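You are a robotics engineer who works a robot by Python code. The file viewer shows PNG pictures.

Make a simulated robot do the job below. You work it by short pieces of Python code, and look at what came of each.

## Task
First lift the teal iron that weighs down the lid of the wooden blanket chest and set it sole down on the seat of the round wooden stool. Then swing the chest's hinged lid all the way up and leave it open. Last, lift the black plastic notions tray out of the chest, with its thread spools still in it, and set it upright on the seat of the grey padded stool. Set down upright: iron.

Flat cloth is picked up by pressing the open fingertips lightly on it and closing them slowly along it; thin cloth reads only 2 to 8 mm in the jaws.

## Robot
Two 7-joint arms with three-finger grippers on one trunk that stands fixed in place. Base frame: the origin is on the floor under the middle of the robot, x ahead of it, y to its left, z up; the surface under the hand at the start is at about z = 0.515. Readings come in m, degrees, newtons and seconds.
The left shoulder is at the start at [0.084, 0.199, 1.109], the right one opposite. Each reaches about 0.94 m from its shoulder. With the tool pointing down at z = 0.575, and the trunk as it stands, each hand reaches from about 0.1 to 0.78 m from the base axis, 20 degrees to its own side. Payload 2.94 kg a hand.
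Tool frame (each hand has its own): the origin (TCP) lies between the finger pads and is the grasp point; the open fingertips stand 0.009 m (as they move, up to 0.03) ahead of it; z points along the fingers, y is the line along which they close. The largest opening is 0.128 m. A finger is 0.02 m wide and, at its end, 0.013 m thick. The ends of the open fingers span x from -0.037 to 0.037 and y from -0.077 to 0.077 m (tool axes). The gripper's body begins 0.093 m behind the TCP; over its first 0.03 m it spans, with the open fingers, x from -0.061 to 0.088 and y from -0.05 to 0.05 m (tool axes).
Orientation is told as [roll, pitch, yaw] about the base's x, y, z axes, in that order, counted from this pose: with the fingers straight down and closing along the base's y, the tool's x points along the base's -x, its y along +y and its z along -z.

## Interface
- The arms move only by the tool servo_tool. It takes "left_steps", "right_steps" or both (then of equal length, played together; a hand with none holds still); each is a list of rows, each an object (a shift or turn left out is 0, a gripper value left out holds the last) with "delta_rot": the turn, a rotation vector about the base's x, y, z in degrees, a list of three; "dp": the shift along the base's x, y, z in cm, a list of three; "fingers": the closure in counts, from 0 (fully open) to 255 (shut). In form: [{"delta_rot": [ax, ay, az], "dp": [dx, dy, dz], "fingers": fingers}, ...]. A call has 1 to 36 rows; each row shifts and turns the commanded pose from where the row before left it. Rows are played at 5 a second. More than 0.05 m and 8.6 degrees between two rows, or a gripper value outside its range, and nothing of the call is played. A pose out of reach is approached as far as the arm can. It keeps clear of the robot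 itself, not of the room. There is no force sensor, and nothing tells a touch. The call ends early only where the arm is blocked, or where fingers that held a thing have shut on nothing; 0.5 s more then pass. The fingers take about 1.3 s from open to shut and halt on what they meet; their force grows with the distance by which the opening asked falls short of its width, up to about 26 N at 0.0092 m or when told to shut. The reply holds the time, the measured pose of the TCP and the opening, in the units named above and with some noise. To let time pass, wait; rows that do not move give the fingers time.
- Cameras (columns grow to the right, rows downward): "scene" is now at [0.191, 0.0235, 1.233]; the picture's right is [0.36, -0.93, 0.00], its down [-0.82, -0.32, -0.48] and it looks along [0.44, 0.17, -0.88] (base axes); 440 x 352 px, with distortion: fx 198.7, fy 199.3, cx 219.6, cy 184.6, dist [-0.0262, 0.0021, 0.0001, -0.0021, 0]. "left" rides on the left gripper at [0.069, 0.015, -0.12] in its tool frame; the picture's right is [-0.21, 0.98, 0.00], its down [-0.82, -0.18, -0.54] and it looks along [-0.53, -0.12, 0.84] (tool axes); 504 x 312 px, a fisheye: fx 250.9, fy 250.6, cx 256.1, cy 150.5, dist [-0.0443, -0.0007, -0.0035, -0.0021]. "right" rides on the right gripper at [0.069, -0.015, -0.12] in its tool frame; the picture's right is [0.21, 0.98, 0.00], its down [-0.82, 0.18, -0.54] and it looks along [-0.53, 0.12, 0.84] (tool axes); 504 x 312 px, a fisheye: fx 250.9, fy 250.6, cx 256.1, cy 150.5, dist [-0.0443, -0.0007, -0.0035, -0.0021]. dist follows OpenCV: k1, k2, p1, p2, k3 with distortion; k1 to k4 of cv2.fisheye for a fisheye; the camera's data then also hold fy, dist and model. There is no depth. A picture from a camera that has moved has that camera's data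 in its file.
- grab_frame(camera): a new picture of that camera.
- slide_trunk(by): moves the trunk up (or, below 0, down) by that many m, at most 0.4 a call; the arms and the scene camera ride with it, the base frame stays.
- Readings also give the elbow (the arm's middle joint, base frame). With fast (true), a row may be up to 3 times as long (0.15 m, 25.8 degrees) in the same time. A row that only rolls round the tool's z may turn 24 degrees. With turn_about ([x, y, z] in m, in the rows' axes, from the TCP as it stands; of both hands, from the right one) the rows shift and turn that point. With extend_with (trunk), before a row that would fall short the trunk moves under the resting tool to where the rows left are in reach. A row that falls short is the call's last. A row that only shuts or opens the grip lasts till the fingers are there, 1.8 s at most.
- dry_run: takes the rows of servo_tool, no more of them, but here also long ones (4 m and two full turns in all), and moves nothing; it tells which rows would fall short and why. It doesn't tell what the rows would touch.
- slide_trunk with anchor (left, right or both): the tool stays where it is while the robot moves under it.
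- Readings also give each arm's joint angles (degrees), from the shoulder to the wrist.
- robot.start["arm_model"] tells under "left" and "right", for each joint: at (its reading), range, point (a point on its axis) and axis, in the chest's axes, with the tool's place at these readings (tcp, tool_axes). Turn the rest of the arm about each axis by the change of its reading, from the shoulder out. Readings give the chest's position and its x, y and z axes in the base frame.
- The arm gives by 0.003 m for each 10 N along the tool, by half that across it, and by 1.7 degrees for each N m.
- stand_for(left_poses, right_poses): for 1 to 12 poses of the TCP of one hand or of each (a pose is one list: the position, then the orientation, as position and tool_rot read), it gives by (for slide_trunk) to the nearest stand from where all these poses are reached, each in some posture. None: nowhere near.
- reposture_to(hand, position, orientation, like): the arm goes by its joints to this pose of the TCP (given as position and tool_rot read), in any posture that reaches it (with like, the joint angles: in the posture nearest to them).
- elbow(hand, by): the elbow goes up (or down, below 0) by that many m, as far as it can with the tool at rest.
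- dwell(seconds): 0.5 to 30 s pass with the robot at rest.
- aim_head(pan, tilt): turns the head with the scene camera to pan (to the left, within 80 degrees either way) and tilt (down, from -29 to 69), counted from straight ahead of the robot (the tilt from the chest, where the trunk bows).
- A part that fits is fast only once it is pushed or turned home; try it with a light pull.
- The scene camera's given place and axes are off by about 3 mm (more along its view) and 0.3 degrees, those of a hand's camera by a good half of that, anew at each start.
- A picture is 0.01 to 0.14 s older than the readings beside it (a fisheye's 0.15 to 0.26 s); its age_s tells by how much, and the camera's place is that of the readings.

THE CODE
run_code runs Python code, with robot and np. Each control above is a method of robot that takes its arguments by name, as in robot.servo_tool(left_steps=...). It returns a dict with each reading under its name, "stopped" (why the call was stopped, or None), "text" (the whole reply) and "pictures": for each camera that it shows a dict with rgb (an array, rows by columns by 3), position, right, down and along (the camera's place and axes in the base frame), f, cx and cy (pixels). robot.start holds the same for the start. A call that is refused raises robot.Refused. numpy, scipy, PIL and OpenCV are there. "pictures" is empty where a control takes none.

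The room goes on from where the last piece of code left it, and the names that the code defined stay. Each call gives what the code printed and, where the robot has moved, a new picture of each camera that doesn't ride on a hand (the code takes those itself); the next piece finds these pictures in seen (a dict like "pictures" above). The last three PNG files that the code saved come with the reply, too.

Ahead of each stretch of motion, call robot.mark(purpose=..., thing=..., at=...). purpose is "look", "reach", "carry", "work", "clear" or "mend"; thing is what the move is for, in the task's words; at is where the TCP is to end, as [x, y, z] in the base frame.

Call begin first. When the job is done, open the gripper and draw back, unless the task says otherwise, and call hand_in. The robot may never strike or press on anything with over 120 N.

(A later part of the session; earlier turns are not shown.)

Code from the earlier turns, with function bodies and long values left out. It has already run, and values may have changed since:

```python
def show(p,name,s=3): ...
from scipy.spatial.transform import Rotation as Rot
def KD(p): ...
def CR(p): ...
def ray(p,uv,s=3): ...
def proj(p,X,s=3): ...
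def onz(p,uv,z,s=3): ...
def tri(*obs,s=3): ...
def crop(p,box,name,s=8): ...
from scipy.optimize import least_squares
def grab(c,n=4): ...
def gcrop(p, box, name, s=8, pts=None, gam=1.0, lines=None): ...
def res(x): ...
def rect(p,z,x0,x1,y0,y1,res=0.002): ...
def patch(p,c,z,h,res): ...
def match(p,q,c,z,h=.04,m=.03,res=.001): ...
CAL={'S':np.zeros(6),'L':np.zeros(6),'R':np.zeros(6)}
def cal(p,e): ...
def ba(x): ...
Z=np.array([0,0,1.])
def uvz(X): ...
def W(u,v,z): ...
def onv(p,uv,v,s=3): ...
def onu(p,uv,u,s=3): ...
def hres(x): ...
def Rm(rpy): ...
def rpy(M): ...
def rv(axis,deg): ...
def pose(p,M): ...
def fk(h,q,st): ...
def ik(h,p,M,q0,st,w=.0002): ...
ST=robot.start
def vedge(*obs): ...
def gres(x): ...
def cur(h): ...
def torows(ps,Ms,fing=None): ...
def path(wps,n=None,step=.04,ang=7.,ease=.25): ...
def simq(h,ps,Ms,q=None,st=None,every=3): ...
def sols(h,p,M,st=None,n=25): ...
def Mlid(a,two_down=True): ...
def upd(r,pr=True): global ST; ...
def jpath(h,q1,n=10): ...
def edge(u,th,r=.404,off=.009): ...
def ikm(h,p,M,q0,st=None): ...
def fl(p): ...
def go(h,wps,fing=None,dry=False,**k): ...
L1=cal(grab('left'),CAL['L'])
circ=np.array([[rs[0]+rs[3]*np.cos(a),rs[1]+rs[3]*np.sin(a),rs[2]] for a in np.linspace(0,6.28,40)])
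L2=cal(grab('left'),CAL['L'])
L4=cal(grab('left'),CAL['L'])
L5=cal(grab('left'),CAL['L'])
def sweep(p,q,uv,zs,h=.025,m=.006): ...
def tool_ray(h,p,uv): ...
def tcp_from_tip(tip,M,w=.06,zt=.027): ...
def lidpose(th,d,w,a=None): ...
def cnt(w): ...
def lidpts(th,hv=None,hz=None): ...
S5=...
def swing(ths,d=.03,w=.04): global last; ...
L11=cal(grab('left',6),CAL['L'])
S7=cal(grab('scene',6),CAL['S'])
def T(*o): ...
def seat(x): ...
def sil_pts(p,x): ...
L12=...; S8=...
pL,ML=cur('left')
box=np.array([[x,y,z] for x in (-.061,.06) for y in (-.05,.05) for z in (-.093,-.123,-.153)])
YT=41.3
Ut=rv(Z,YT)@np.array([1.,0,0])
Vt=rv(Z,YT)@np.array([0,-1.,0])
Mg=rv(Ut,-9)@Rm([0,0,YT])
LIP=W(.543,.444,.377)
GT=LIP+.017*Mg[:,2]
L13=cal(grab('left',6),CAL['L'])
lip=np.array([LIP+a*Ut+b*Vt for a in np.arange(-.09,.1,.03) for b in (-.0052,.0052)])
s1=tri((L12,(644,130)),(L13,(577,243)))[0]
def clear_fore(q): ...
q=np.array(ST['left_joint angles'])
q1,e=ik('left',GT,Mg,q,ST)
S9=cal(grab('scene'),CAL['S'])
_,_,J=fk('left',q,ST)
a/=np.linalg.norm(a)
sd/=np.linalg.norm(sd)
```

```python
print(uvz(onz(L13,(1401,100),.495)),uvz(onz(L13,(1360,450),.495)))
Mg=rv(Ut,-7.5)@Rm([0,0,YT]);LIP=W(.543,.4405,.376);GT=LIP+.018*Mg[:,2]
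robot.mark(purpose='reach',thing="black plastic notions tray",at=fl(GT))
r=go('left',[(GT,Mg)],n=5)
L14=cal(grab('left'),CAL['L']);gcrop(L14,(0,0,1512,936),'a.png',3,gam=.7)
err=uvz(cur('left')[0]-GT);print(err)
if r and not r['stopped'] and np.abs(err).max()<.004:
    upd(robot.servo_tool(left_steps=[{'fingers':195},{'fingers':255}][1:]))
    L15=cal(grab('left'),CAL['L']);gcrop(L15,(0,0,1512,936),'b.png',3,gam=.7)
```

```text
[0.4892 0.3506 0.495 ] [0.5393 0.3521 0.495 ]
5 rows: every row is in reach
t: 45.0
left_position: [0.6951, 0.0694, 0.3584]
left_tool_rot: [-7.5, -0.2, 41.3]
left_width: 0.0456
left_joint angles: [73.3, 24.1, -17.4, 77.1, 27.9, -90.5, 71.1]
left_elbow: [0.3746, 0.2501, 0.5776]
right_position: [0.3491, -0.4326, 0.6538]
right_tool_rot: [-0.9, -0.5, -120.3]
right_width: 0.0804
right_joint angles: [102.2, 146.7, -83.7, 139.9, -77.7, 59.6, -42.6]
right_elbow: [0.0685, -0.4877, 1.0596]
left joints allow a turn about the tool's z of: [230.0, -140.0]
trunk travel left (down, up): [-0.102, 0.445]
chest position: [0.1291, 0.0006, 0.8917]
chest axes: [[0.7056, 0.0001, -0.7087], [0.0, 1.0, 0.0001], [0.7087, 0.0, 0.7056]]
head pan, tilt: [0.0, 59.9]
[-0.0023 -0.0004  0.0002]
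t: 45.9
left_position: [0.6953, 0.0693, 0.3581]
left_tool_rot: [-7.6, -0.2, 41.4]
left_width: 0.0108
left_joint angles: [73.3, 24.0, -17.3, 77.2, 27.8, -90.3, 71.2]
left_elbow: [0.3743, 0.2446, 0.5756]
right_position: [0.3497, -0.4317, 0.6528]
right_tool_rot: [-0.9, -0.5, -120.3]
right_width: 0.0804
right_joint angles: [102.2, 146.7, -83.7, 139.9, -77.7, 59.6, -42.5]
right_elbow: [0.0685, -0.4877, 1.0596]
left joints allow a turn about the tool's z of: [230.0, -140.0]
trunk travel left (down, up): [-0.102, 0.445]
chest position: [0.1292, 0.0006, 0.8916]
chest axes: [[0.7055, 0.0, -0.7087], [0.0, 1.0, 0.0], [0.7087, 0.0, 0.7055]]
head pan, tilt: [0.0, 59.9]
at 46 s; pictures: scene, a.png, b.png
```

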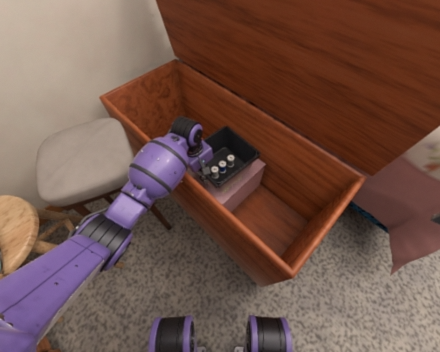

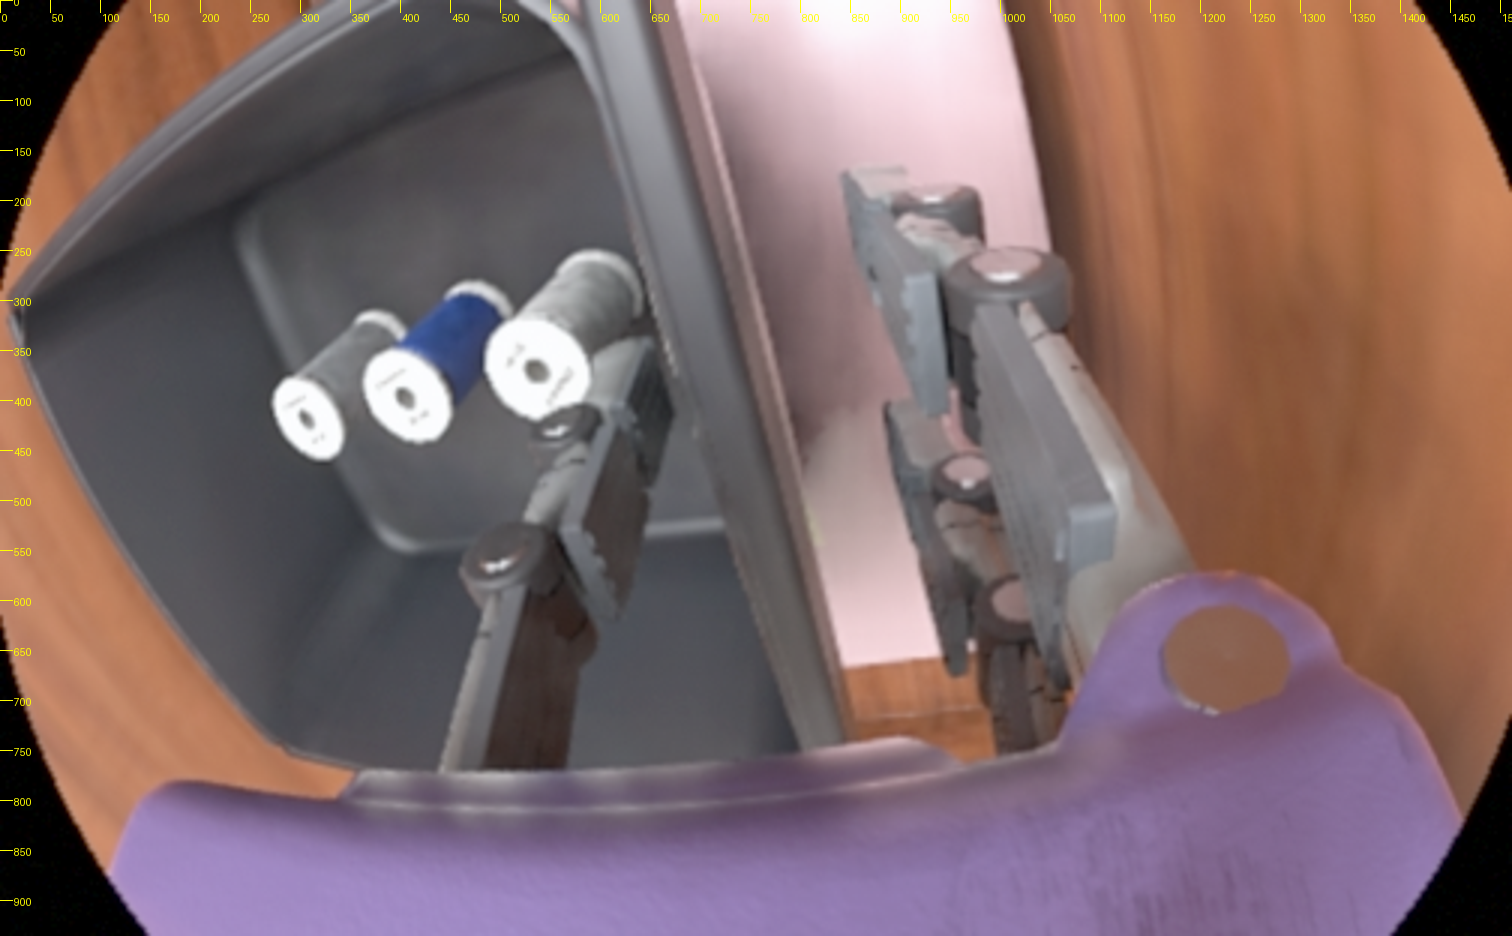

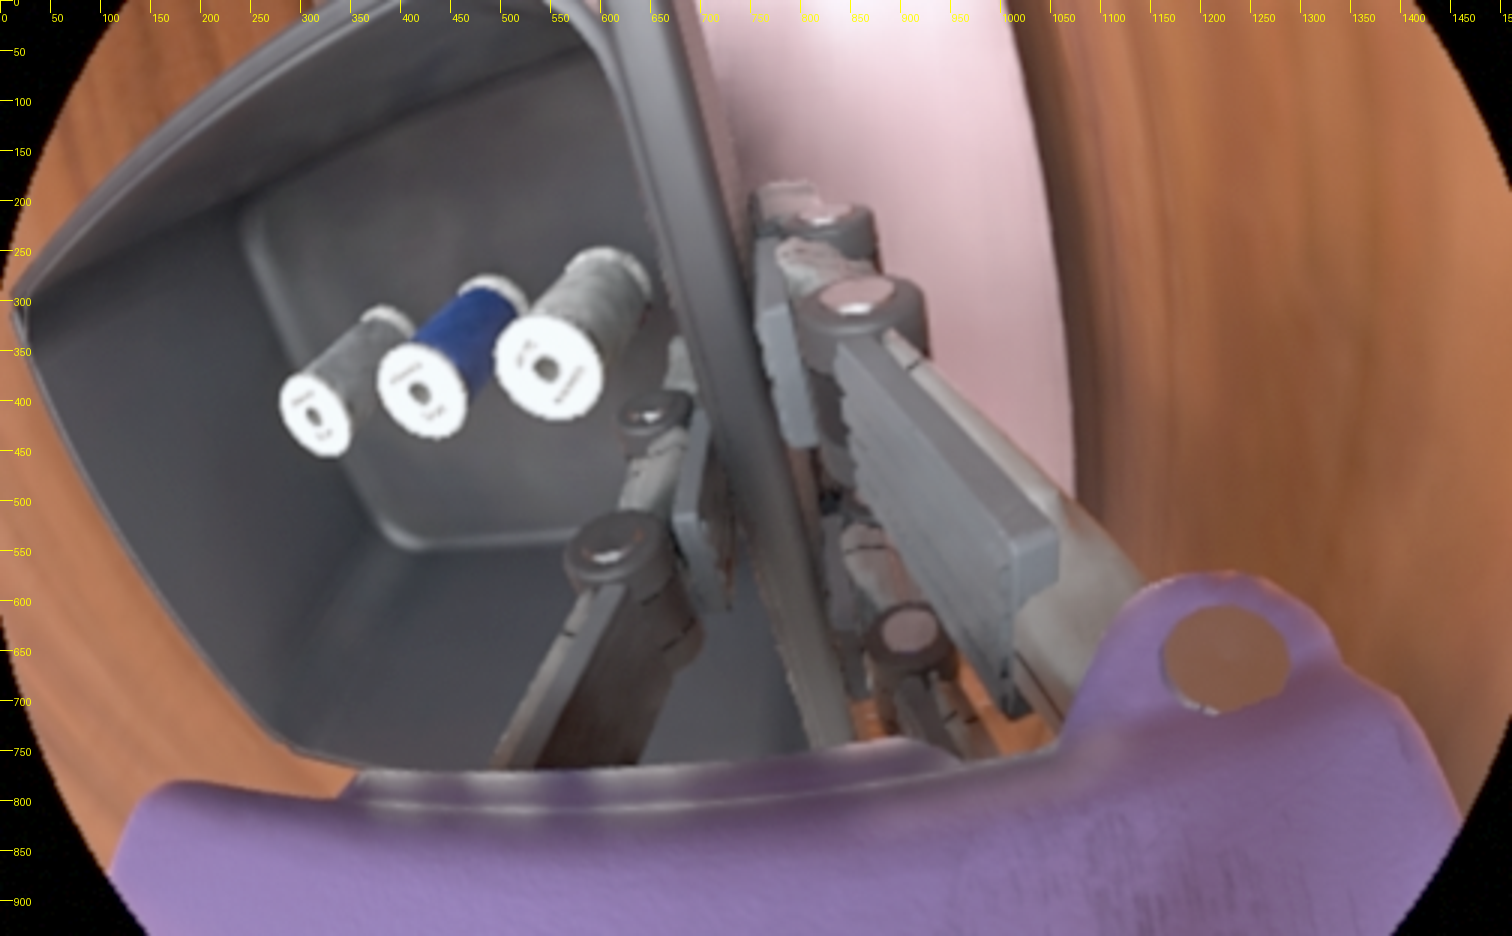

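```python
SC=np.array([.646,.410,.535])
robot.mark(purpose='carry',thing="black plastic notions tray",at=[.60,.51,.625])
pG,MG=cur('left')
r=go('left',[(pG+.06*Z,MG)],n=7,ease=.4)
L16=cal(grab('left'),CAL['L']);gcrop(L16,(0,0,1512,936),'b.png',3,gam=.7)
```

```text
7 rows: every row is in reach
t: 48.0
left_position: [0.6957, 0.071, 0.4175]
left_tool_rot: [-7.3, 0.1, 41.2]
left_width: 0.0121
left_joint angles: [74.9, 25.3, -15.4, 84.4, 29.6, -99.3, 73.1]
left_elbow: [0.386, 0.2546, 0.586]
right_position: [0.3499, -0.4317, 0.6527]
right_tool_rot: [-0.9, -0.5, -120.3]
right_width: 0.0804
right_joint angles: [102.2, 146.7, -83.7, 139.9, -77.7, 59.6, -42.5]
right_elbow: [0.0685, -0.4877, 1.0596]
left joints allow a turn about the tool's z of: [210.0, -140.0]
trunk travel left (down, up): [-0.102, 0.445]
chest position: [0.1294, 0.0006, 0.8916]
chest axes: [[0.7053, 0.0, -0.7089], [0.0, 1.0, 0.0], [0.7089, 0.0, 0.7053]]
head pan, tilt: [0.0, 59.9]
at 48 s; pictures: scene, b.png
```

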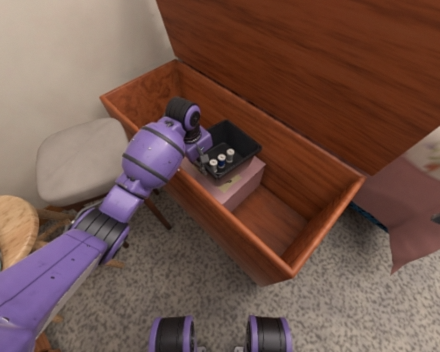

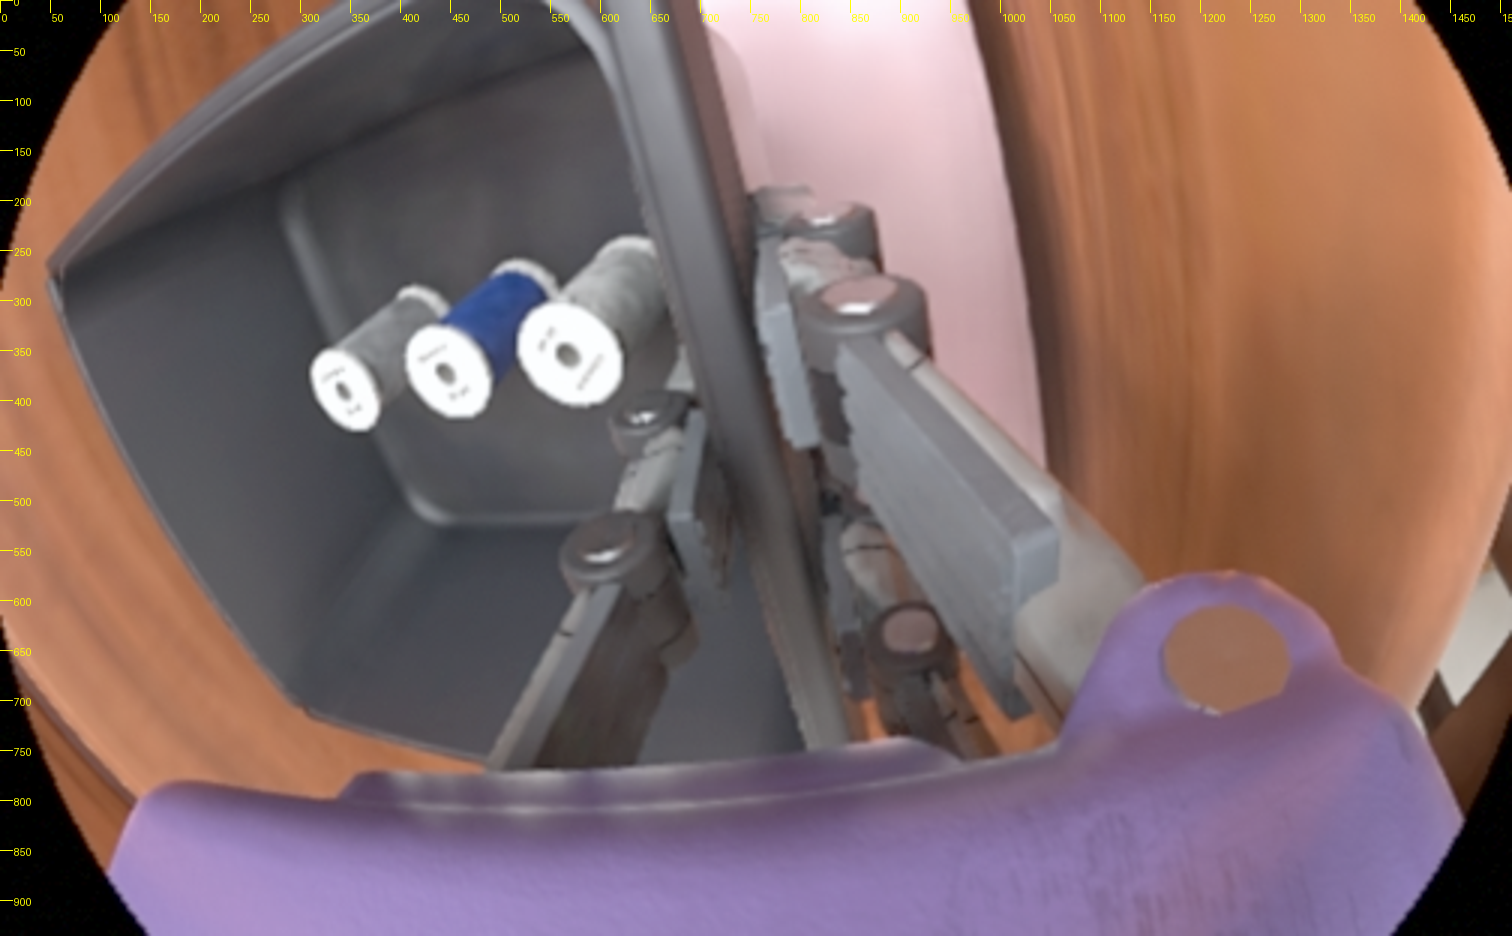

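```python
sp=[tri((L12,(644,130)),(L13,(577,243)),(L14,(537,371)),(S7,(649,544))),tri((L12,(571,151)),(L13,(465,278)),(L14,(406,397)),(S7,(667.5,529)),(L11,(232,274))),tri((L12,(503,174)),(L13,(370,310)),(L14,(306,418)),(S7,(687,515)),(L11,(214,300)))]
print([(uvz(a),b) for a,b in sp])
def onray(p,uv,X): 
    o,d=ray(p,uv);return o+d*((X-o)@d)
X3=[onray(L14,uv,s[0]) for uv,s in zip([(537,371),(406,397),(306,418)],sp)]+[onz(L14,(8,306),.376),onz(L14,(283,748),.376),onz(L14,(400,548),.275)]
lipo=[onz(L14,uv,.376) for uv in [(655,0),(843,738)]]
X3=np.array(X3)
def traypose(p,uvs,lipuv,guess):
    def r(x):
        Rr=Rot.from_rotvec(x[3:]).as_matrix();f=lambda X:(X-LIP)@Rr.T+x[:3]
        out=list((proj(p,f(X3))-np.array(uvs)).ravel()*np.repeat([1,1,1,.6,.4,.3],2))
        a,b=f(np.array(lipo));n=np.cross(a-p['position'],b-p['position']);n/=np.linalg.norm(n)
        out+=[750*n@ray(p,uv)[1] for uv in lipuv]
        return out
    f=least_squares(r,np.r_[guess,0,0,0]);Rr=Rot.from_rotvec(f.x[3:]).as_matrix();print(f.fun.round(1));return f.x[:3],Rr
lp_,Rt=traypose(L16,[(568,354),(446,373),(343,391),(47,275),(306,712),(432,521)],[(667,0),(854,738)],LIP+.06*Z)
w=Rot.from_matrix(Rt).as_rotvec(degrees=True);print(uvz(lp_-LIP),w@Ut,w@Vt,w[2])
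print('quilt top',T((S7,(659,440)),(L11,(318,432)),(L12,(497,420))))
for uv in [(632,291),(700,210),(770,150),(560,200),(620,380),(720,300)]:
    for n,q in (('L1',L1),('L4',L4),('L2',L2),('L5',L5)):
        print(uv,n,sweep(L11,q,uv,np.arange(.52,.551,.005),h=.035,m=.004))
```

```text
[(array([0.5355, 0.5043, 0.3215]), [0.0022, 0.0013, 0.0013, 0.0009]), (array([0.5324, 0.5477, 0.3239]), [0.0029, 0.0013, 0.0008, 0.0012, 0.0006]), (array([0.5293, 0.5928, 0.3238]), [0.0024, 0.0019, 0.0007, 0.0006, 0.0011])]
[ 1.1 -0.9 -4.3  1.   1.5 -0.   1.4  0.7  1.6 -0.4  1.5 -0.4  0.8 -0.6]
[-0.0005 -0.0022  0.0569] 5.116823316529628 -0.6905713877407865 0.2053128696823291
quilt top (array([0.7193, 0.7119, 0.2687]), [0.0016, 0.0006, 0.0014])
(632, 291) L1 (0.72, (array([0.6405, 0.4137, 0.5451]), [0.0, 0.0]))
(632, 291) L4 (0.5, (array([0.6383, 0.4136, 0.5474]), [0.0008, 0.0008]))
(632, 291) L2 (0.53, (array([0.6392, 0.4136, 0.5463]), [0.0006, 0.0006]))
(632, 291) L5 (0.12, (array([0.6486, 0.4105, 0.5272]), [0.0026, 0.0026]))
(700, 210) L1 (0.83, (array([0.5946, 0.443 , 0.543 ]), [0.0002, 0.0002]))
(700, 210) L4 (0.64, (array([0.5921, 0.4428, 0.5469]), [0.001, 0.001]))
(700, 210) L2 (0.56, (array([0.5933, 0.4429, 0.5449]), [0.0006, 0.0006]))
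(700, 210) L5 (0.72, (array([0.5939, 0.4427, 0.5434]), [0.0008, 0.0008]))
(770, 150) L1 (0.63, (array([0.5668, 0.4738, 0.5321]), [0.0024, 0.0024]))
(770, 150) L4 (0.3, (array([0.5663, 0.4727, 0.5307]), [0.0009, 0.0009]))
(770, 150) L2 (0.18, (array([0.5713, 0.4739, 0.5159]), [0.0008, 0.0008]))
(770, 150) L5 (0.93, (array([0.5625, 0.4712, 0.537 ]), [0.0009, 0.0009]))
(560, 200) L1 (0.53, (array([0.5911, 0.3775, 0.5481]), [0.001, 0.001]))
(560, 200) L4 (0.47, (array([0.589 , 0.3774, 0.5491]), [0.0026, 0.0026]))
(560, 200) L2 (0.47, (array([0.591 , 0.3768, 0.5453]), [0.0022, 0.0022]))
(560, 200) L5 (0.13, (array([0.6024, 0.3729, 0.5237]), [0.0003, 0.0003]))
(620, 380) L1 (0.05, (array([0.7054, 0.4095, 0.5362]), [0.0026, 0.0026]))
(620, 380) L4 (0.29, (array([0.7059, 0.4063, 0.529 ]), [0.0023, 0.0023]))
(620, 380) L2 (0.28, (array([0.7018, 0.4069, 0.5342]), [0.0023, 0.0023]))
(620, 380) L5 (0.24, (array([0.7003, 0.41  , 0.543 ]), [0.0026, 0.0026]))
(720, 300) L1 (0.69, (array([0.6403, 0.4572, 0.5474]), [0.0001, 0.0001]))
(720, 300) L4 (0.5, (array([0.6386, 0.4569, 0.5491]), [0.0007, 0.0007]))
(720, 300) L2 (0.41, (array([0.6371, 0.4564, 0.5497]), [0.0018, 0.0018]))
(720, 300) L5 (0.81, (array([0.6401, 0.4574, 0.5483]), [0.0003, 0.0003]))
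at 48 s; pictures: none, as the robot has not moved
```

```python
upd(robot.slide_trunk(by=0.19))
L17=cal(grab('left'),CAL['L']);gcrop(L17,(0,0,1512,936),'b.png',3,gam=.7)
```

```text
t: 50.8
left_position: [0.6951, 0.0709, 0.6069]
left_tool_rot: [-7.5, 0.0, 41.2]
left_width: 0.0129
left_joint angles: [71.7, 14.8, -6.4, 68.2, 19.6, -95.1, 62.0]
left_elbow: [0.3573, 0.2009, 0.806]
right_position: [0.3505, -0.4318, 0.8427]
right_tool_rot: [-1.0, -0.6, -120.3]
right_width: 0.0804
right_joint angles: [59.7, 138.2, -58.7, 132.8, -68.4, 46.4, -42.6]
right_elbow: [0.1097, -0.4806, 1.3109]
trunk travel left (down, up): [-0.292, 0.255]
chest position: [0.0752, -0.0011, 1.0913]
chest axes: [[0.8199, 0.0, -0.5725], [0.0, 1.0, 0.0], [0.5725, 0.0, 0.8199]]
head pan, tilt: [0.0, 59.9]
at 51 s; pictures: scene, b.png
```

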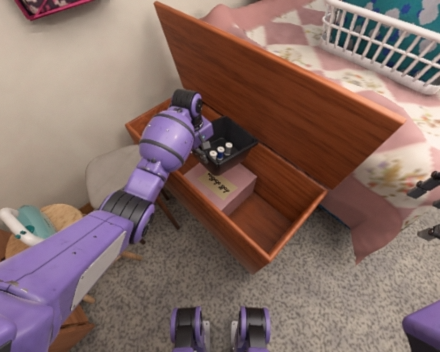

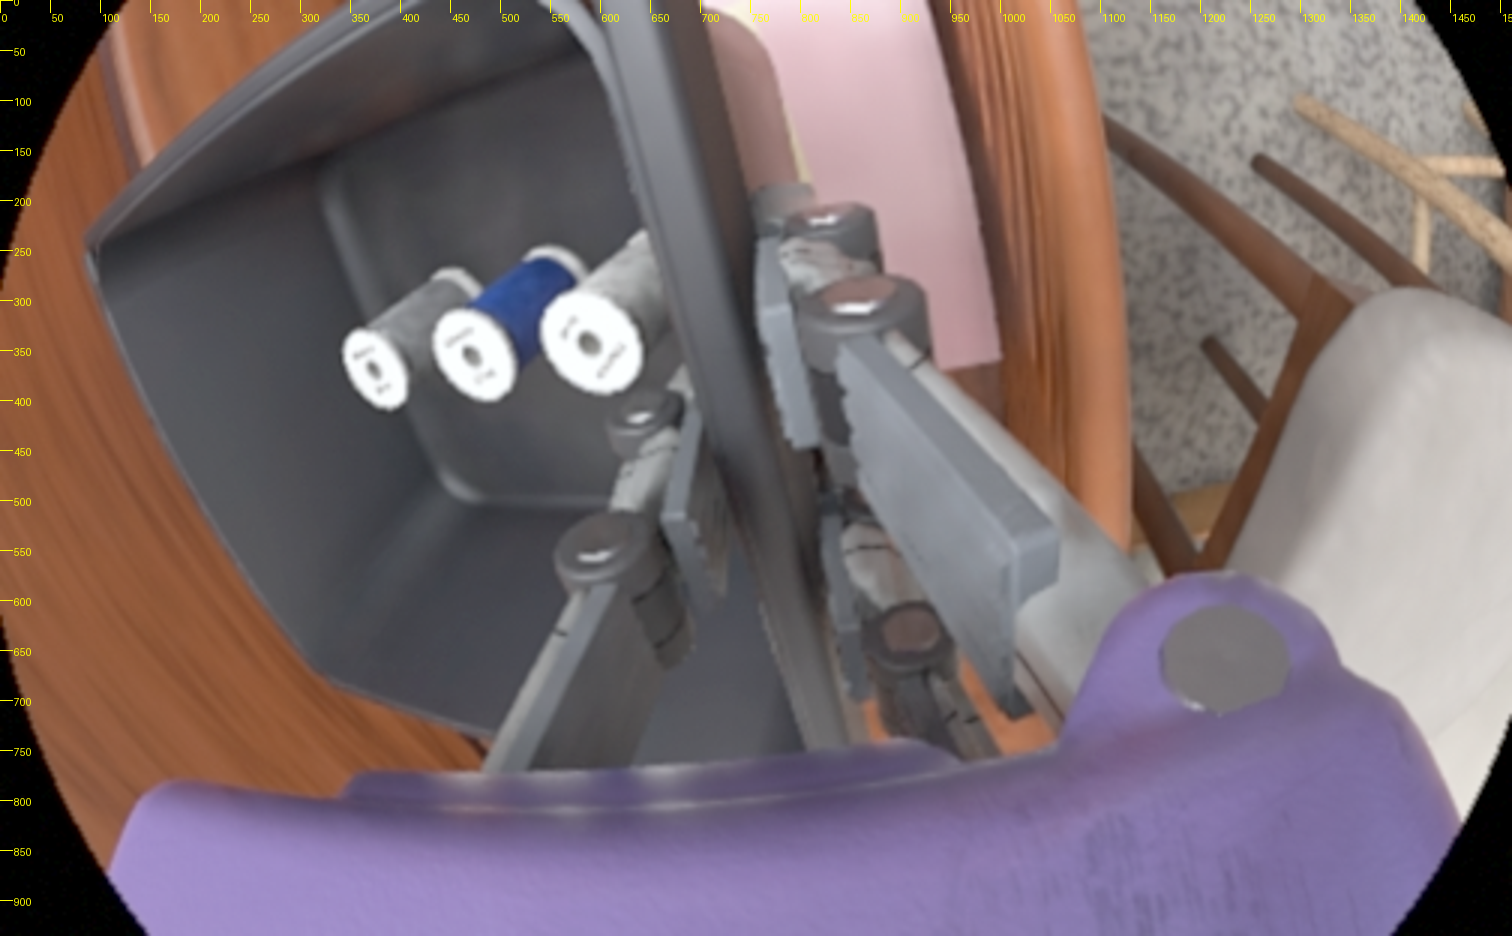

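```python
lp_,Rt=traypose(L17,[(590,343),(472,356),(374,370),(83,247),(325,680),(466,501)],[(670,0),(856,738)],LIP+.25*Z)
w=Rot.from_matrix(Rt).as_rotvec(degrees=True);print(uvz(lp_-LIP),w@Ut,w@Vt,w[2])
pL,ML=cur('left');print('lip in tool',ML.T@(lp_-pL))
TC=W(.5355,.5535,.269)   # tray bottom centre at rest
print(uvz((X3[3]+X3[4])/2),uvz((lipo[0]+lipo[1])/2))
tc_tool=ML.T@(Rt@(TC-LIP)+lp_-pL);Rt_tool=ML.T@Rt;print(tc_tool)
def tool_for(c,dyaw,extra=0):
    M=rv(Z,dyaw)@rv(Ut,-extra)@Rt_tool.T;return np.array(c)-M@tc_tool,M
SC=np.array([.645,.411,.547])
c0=pL+ML@tc_tool;print(uvz(c0))
for dy in (-16,10,30,74):
    wp=[(pL,ML),tool_for(W(.535,.50,.585),0,1),tool_for(W(.6,.35,.605),dy*.45,1),tool_for(SC+.035*Z,dy,1),tool_for(SC,dy,0)]
    ps,Ms=path(wp,step=.025);print(dy,len(ps),robot.dry_run(left_steps=torows(ps,Ms))['text']);simq('left',[w[0] for w in wp],[w[1] for w in wp],every=1)
```

```text
[ 2.7 -1.6 -3.7  1.1  0.4 -0.2  0.8  1.2  2.1  0.7  0.5 -0.6  0.5 -1.5]
[-0.0017 -0.0024  0.2477] 9.647447105158511 -0.14066919611338466 0.36744593537198555
lip in tool [ 0.0006  0.0011 -0.017 ]
[0.5369 0.6676 0.376 ] [0.5424 0.4365 0.376 ]
[ 0.0002 -0.0756  0.1186]
[0.5354 0.5316 0.4992]
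-16 30 every row is in reach
0 [0.695 0.071 0.607] [ 71.  15.  -6.  68.  20. -95.  62.] err 0.000 elbow [0.36 0.2  0.8 ]
1 [0.661 0.107 0.674] [  62.   18.    1.   92.   26. -101.   61.] err 0.000 elbow [0.31 0.24 0.77]
2 [0.611 0.267 0.694] [  52.   31.   14.   99.   41. -107.   44.] err 0.000 elbow [0.26 0.34 0.78]
3 [0.599 0.51  0.671] [  52.   49.   25.   66.   51. -100.    7.] err 0.000 elbow [0.26 0.44 0.85]
4 [0.6   0.508 0.638] [ 52.  48.  24.  63.  49. -97.   5.] err 0.000 elbow [0.26 0.43 0.84]
10 29 every row is in reach
0 [0.695 0.071 0.607] [ 71.  15.  -6.  68.  20. -95.  62.] err 0.000 elbow [0.36 0.2  0.8 ]
1 [0.661 0.107 0.674] [  62.   18.    1.   92.   26. -101.   61.] err 0.000 elbow [0.31 0.24 0.77]
2 [0.594 0.253 0.694] [  49.   27.   15.  106.   35. -108.   56.] err 0.000 elbow [0.24 0.32 0.76]
3 [0.561 0.48  0.671] [  41.   40.   33.   88.   44. -101.   37.] err 0.000 elbow [0.2  0.41 0.8 ]
4 [0.562 0.479 0.638] [ 41.  38.  31.  85.  42. -98.  36.] err 0.000 elbow [0.2  0.4  0.79]
30 28 every row is in reach
0 [0.695 0.071 0.607] [ 71.  15.  -6.  68.  20. -95.  62.] err 0.000 elbow [0.36 0.2  0.8 ]
1 [0.661 0.107 0.674] [  62.   18.    1.   92.   26. -101.   61.] err 0.000 elbow [0.31 0.24 0.77]
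2 [0.583 0.24  0.694] [  48.   23.   14.  110.   29. -109.   65.] err 0.000 elbow [0.23 0.3  0.75]
3 [0.542 0.447 0.671] [  39.   31.   35.  102.   35. -103.   58.] err 0.000 elbow [0.18 0.37 0.76]
4 [0.544 0.446 0.638] [ 38.  30.  33.  98.  33. -99.  57.] err 0.000 elbow [0.17 0.37 0.76]
74 24 every row is in reach
0 [0.695 0.071 0.607] [ 71.  15.  -6.  68.  20. -95.  62.] err 0.000 elbow [0.36 0.2  0.8 ]
1 [0.661 0.107 0.674] [  62.   18.    1.   92.   26. -101.   61.] err 0.000 elbow [0.31 0.24 0.77]
2 [0.567 0.206 0.694] [  47.   14.   12.  117.   14. -111.   82.] err 0.000 elbow [0.22 0.25 0.73]
3 [0.546 0.365 0.671] [  44.   14.   28.  114.    4. -108.  100.] err 0.000 elbow [0.2  0.26 0.73]
4 [0.548 0.366 0.638] [  42.   13.   28.  110.    4. -103.  100.] err 0.000 elbow [0.19 0.26 0.73]
at 51 s; pictures: scene
```

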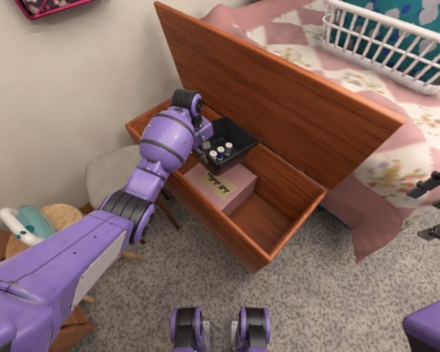

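```python
print('wall basket',onu(S8,(92,58),1.09),onu(S8,(280,5),1.09))
DY=-13
robot.mark(purpose='carry',thing="black plastic notions tray",at=fl(tool_for(SC,DY)[0]))
r=go('left',[tool_for(W(.535,.50,.58),0,1),tool_for(W(.6,.35,.605),DY*.45,1),tool_for(SC+.03*Z,DY,1)],step=.03)
L18=cal(grab('left'),CAL['L']);gcrop(L18,(0,0,1512,936),'b.png',3,gam=.7)
S10=cal(grab('scene'),CAL['S']);gcrop(S10,(0,250,650,900),'a.png',5,gam=.7)
```

```text
wall basket [1.09   0.2502 0.945 ] [1.09   0.4582 0.9403]
23 rows: every row is in reach
t: 55.8
left_position: [0.5956, 0.5081, 0.6675]
left_tool_rot: [-18.0, -0.3, 28.0]
left_width: 0.0133
left_joint angles: [47.5, 54.2, 17.4, 68.3, 60.5, -94.3, 14.9]
left_elbow: [0.2422, 0.4625, 0.8648]
right_position: [0.3494, -0.4312, 0.8428]
right_tool_rot: [-1.0, -0.6, -120.3]
right_width: 0.0804
right_joint angles: [59.9, 138.4, -58.7, 132.9, -68.3, 46.4, -42.7]
right_elbow: [0.109, -0.4757, 1.3091]
left joints allow a turn about the tool's z of: [190.0, -210.0]
trunk travel left (down, up): [-0.292, 0.255]
chest position: [0.0752, -0.0009, 1.091]
chest axes: [[0.8198, -0.0001, -0.5727], [0.0, 1.0, -0.0002], [0.5727, 0.0002, 0.8198]]
head pan, tilt: [0.0, 59.9]
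at 56 s; pictures: scene, b.png, a.png
```

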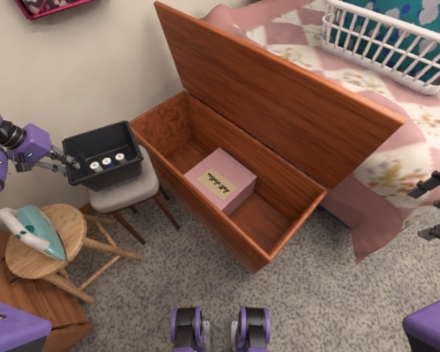

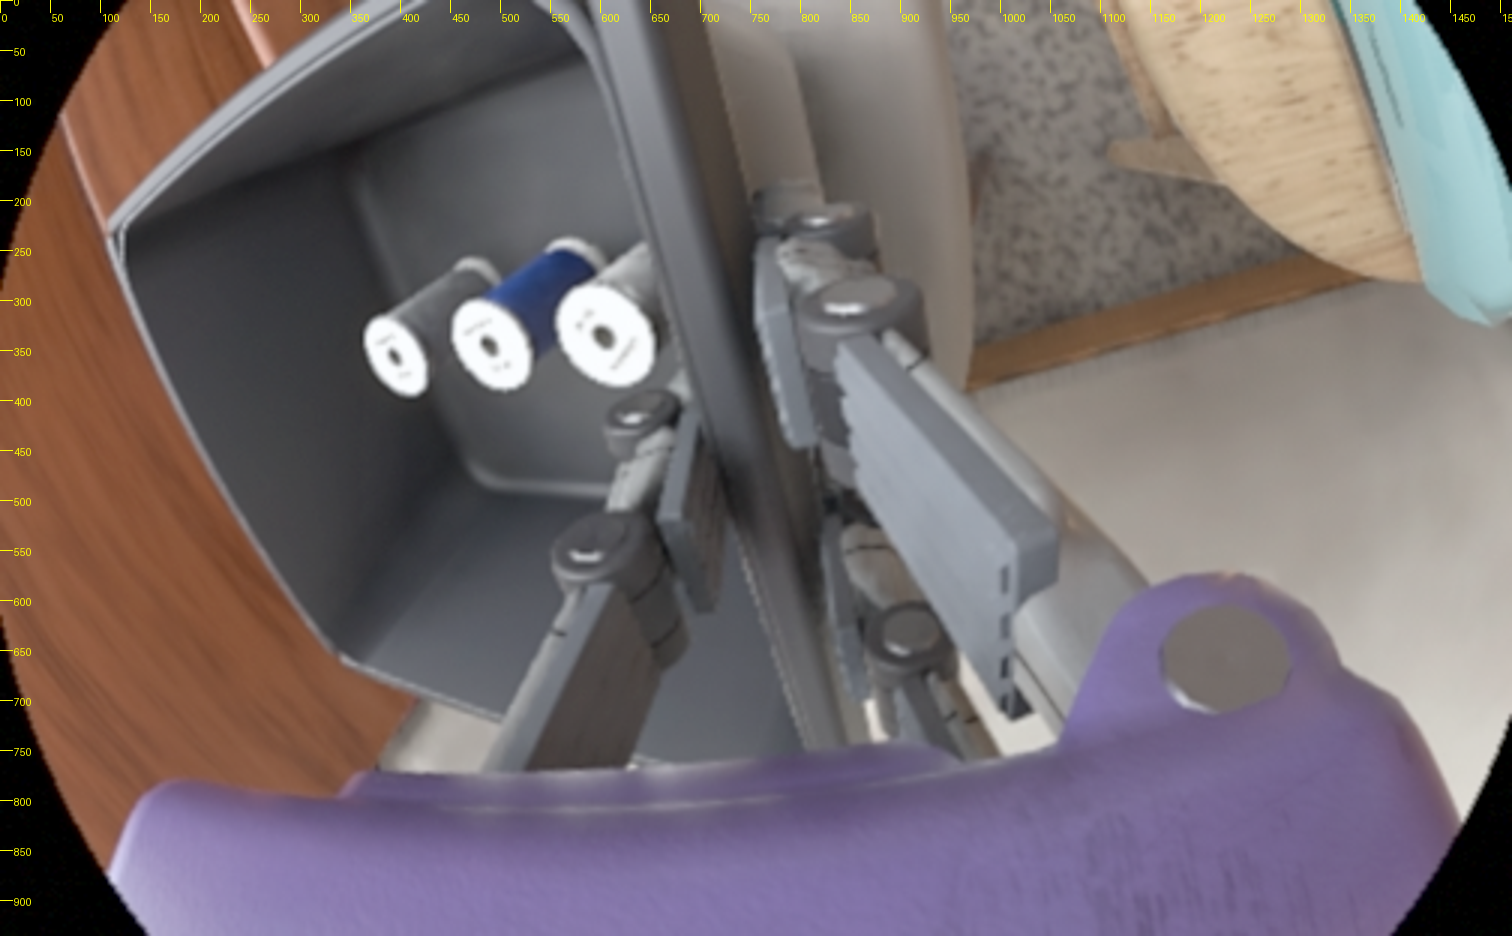

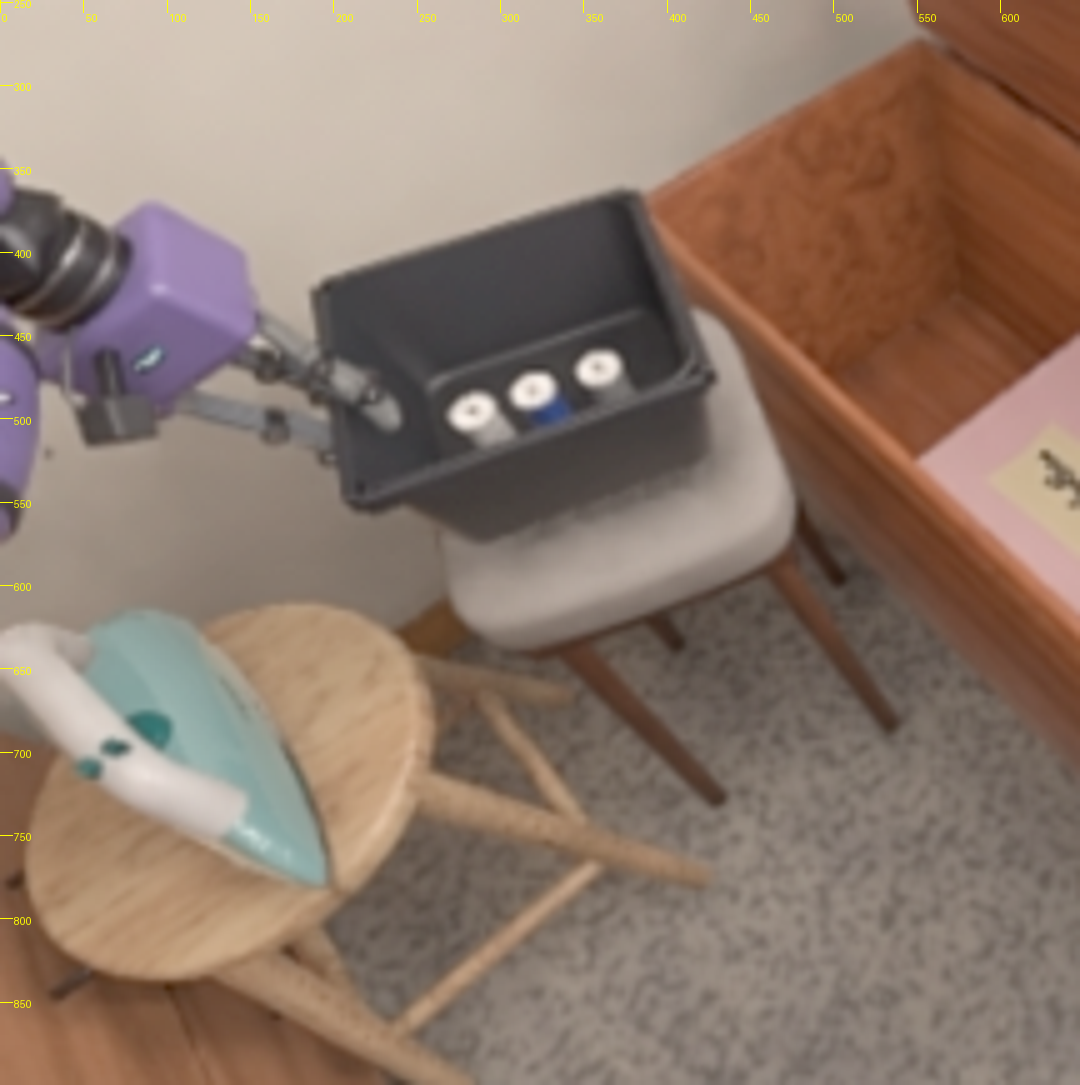

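```python
pL,ML=cur('left')
lp_,Rt=traypose(L18,[(604,337),(489,346),(395,357),(105,230),(340,661),(484,491)],[(667,0),(853,738)],pL+.017*Z)
print('up',Rt[:,2],'lip in tool',ML.T@(lp_-pL))
tc_tool=ML.T@(Rt@(TC-LIP)+lp_-pL);Rt_tool=ML.T@Rt;print('bottom centre',pL+ML@tc_tool)
tgt=tool_for([.644,.4115,.545],DY,0);print(tgt[0],rpy(tgt[1]))
if np.linalg.norm(tgt[0]-pL)<.05:
    robot.mark(purpose='carry',thing="black plastic notions tray",at=fl(tgt[0]))
    r=go('left',[tgt],n=5,ease=.4);print(cur('left')[0]-tgt[0])
    L19=cal(grab('left'),CAL['L']);gcrop(L19,(0,0,1512,936),'b.png',3,gam=.7)
    S11=cal(grab('scene'),CAL['S']);gcrop(S11,(100,330,520,700),'a.png',8,gam=.7)
```

```text
[ 3.2 -1.6 -3.6  1.3 -0.9 -0.1  1.9  1.5  1.8  0.5  1.1 -1.6  0.5 -1.3]
up [ 0.0193 -0.036   0.9992] lip in tool [ 0.0011  0.0007 -0.0174]
bottom centre [0.6429 0.4169 0.5723]
[0.5946 0.506  0.6359] [-20.3426  -0.3068  28.1522]
5 rows: every row is in reach
t: 57.1
left_position: [0.5939, 0.5072, 0.6421]
left_tool_rot: [-20.7, -0.5, 28.0]
left_width: 0.0133
left_joint angles: [47.3, 52.5, 18.0, 64.3, 61.4, -91.2, 11.0]
left_elbow: [0.2407, 0.4598, 0.8573]
right_position: [0.3495, -0.4313, 0.8418]
right_tool_rot: [-0.9, -0.5, -120.3]
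right_width: 0.0804
right_joint angles: [59.9, 138.3, -58.7, 132.9, -68.3, 46.4, -42.7]
right_elbow: [0.1093, -0.4779, 1.31]
left joints allow a turn about the tool's z of: [180.0, -210.0]
trunk travel left (down, up): [-0.292, 0.255]
chest position: [0.0737, 0.0007, 1.0908]
chest axes: [[0.8202, 0.0002, -0.5721], [0.0, 1.0, 0.0004], [0.5721, -0.0003, 0.8202]]
head pan, tilt: [0.0, 59.9]
[-0.0007  0.0012  0.0062]
at 57 s; pictures: scene, b.png, a.png
```

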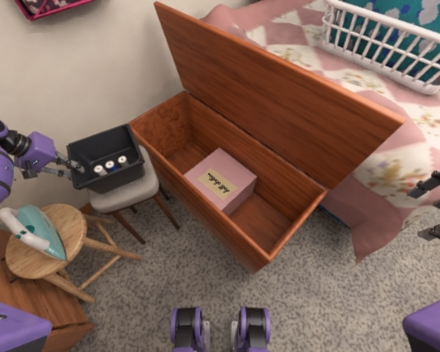

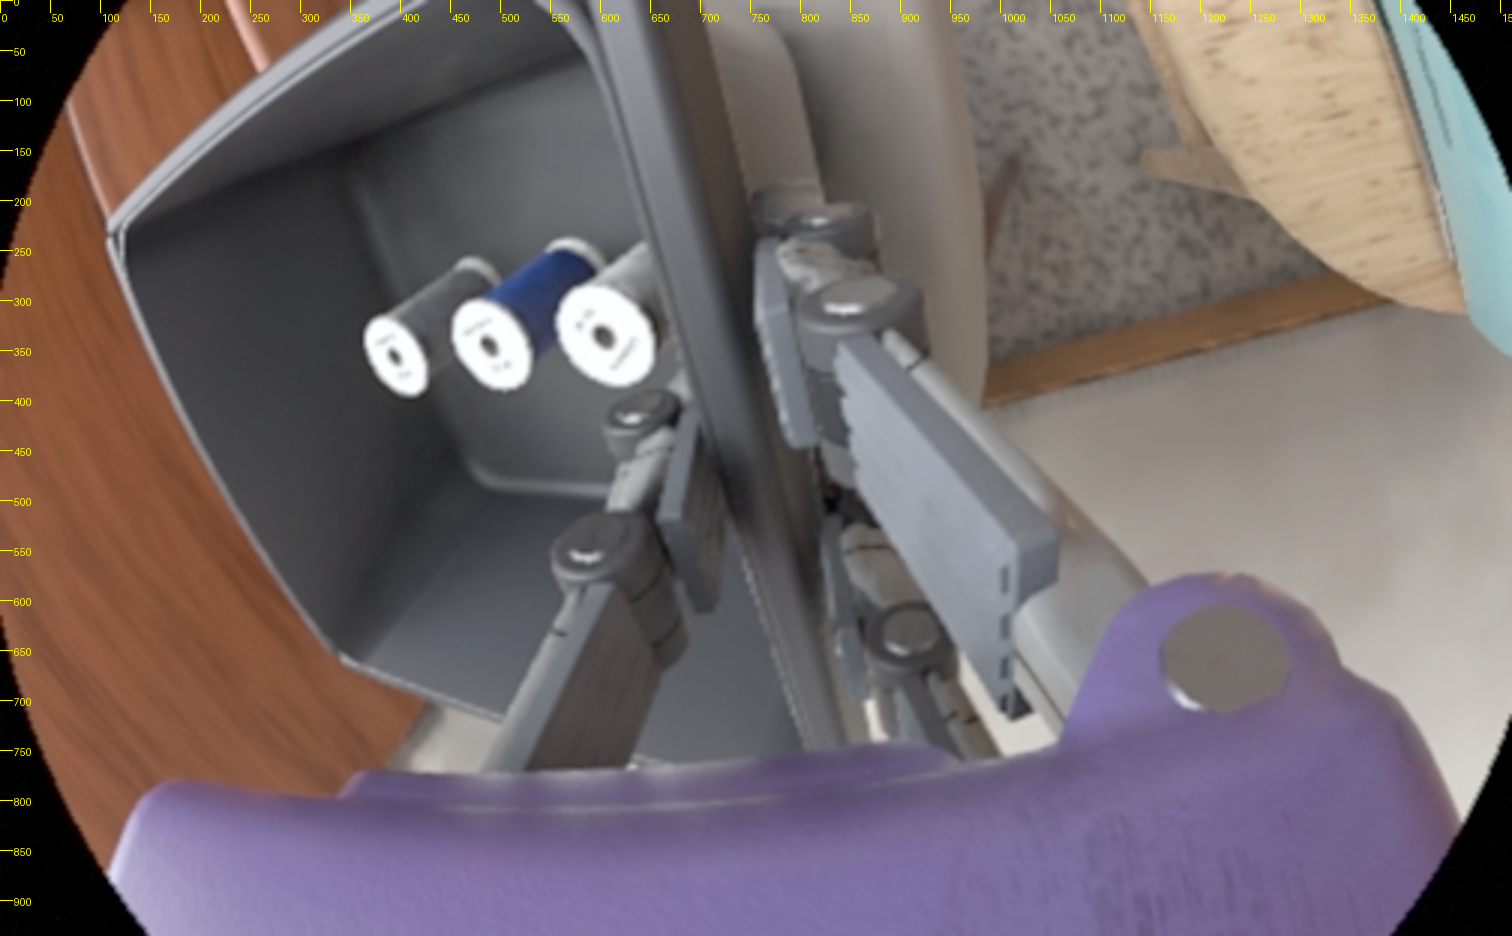

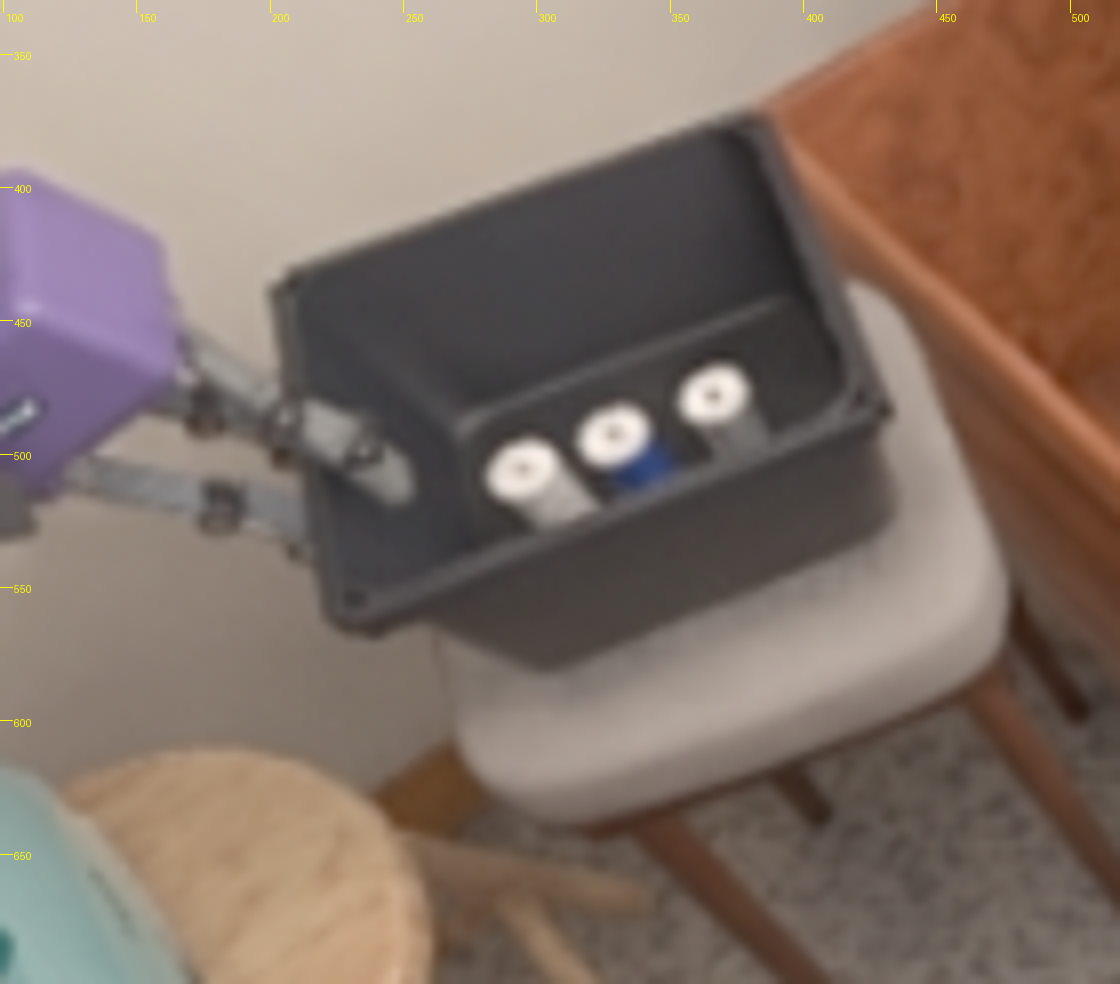

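```python
pL,ML=cur('left');e1=pL-.08*ML[:,2];e2=pL-.14*ML[:,2]+np.array([-.04,0,0])
robot.mark(purpose='clear',thing="black plastic notions tray",at=fl(e2))
ps,Ms=path([(pL,ML),(e1,ML),(e2,ML)],n=7)
rows=[{'fingers':178}]+torows(ps,Ms,[178,178,178,178,120,60,0])
t=robot.dry_run(left_steps=rows)['text'];print(t)
if 'every row' in t:
    upd(robot.servo_tool(left_steps=rows))
    L20=cal(grab('left'),CAL['L']);gcrop(L20,(0,0,1512,936),'b.png',3,gam=.7)
    S12=cal(grab('scene'),CAL['S']);gcrop(S12,(0,0,1320,1056),'a.png',3,np.vstack([lidpts(81),circ[::3]]),gam=.8)
```

```text
every row is in reach
t: 59.6
left_position: [0.5289, 0.5471, 0.7666]
left_tool_rot: [-20.4, -0.4, 28.0]
left_width: 0.1281
left_joint angles: [34.4, 63.8, 28.4, 79.3, 74.8, -100.8, 18.4]
left_elbow: [0.1805, 0.5149, 0.9091]
right_position: [0.3495, -0.4309, 0.8428]
right_tool_rot: [-1.0, -0.5, -120.3]
right_width: 0.0804
right_joint angles: [59.8, 138.2, -58.7, 132.8, -68.4, 46.4, -42.6]
right_elbow: [0.1093, -0.4779, 1.31]
left joints allow a turn about the tool's z of: [190.0, -160.0]
trunk travel left (down, up): [-0.292, 0.255]
chest position: [0.0742, 0.0012, 1.0912]
chest axes: [[0.8201, 0.0, -0.5722], [-0.0001, 1.0, -0.0001], [0.5722, 0.0001, 0.8201]]
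head pan, tilt: [0.0, 59.9]
at 60 s; pictures: scene, b.png, a.png
```

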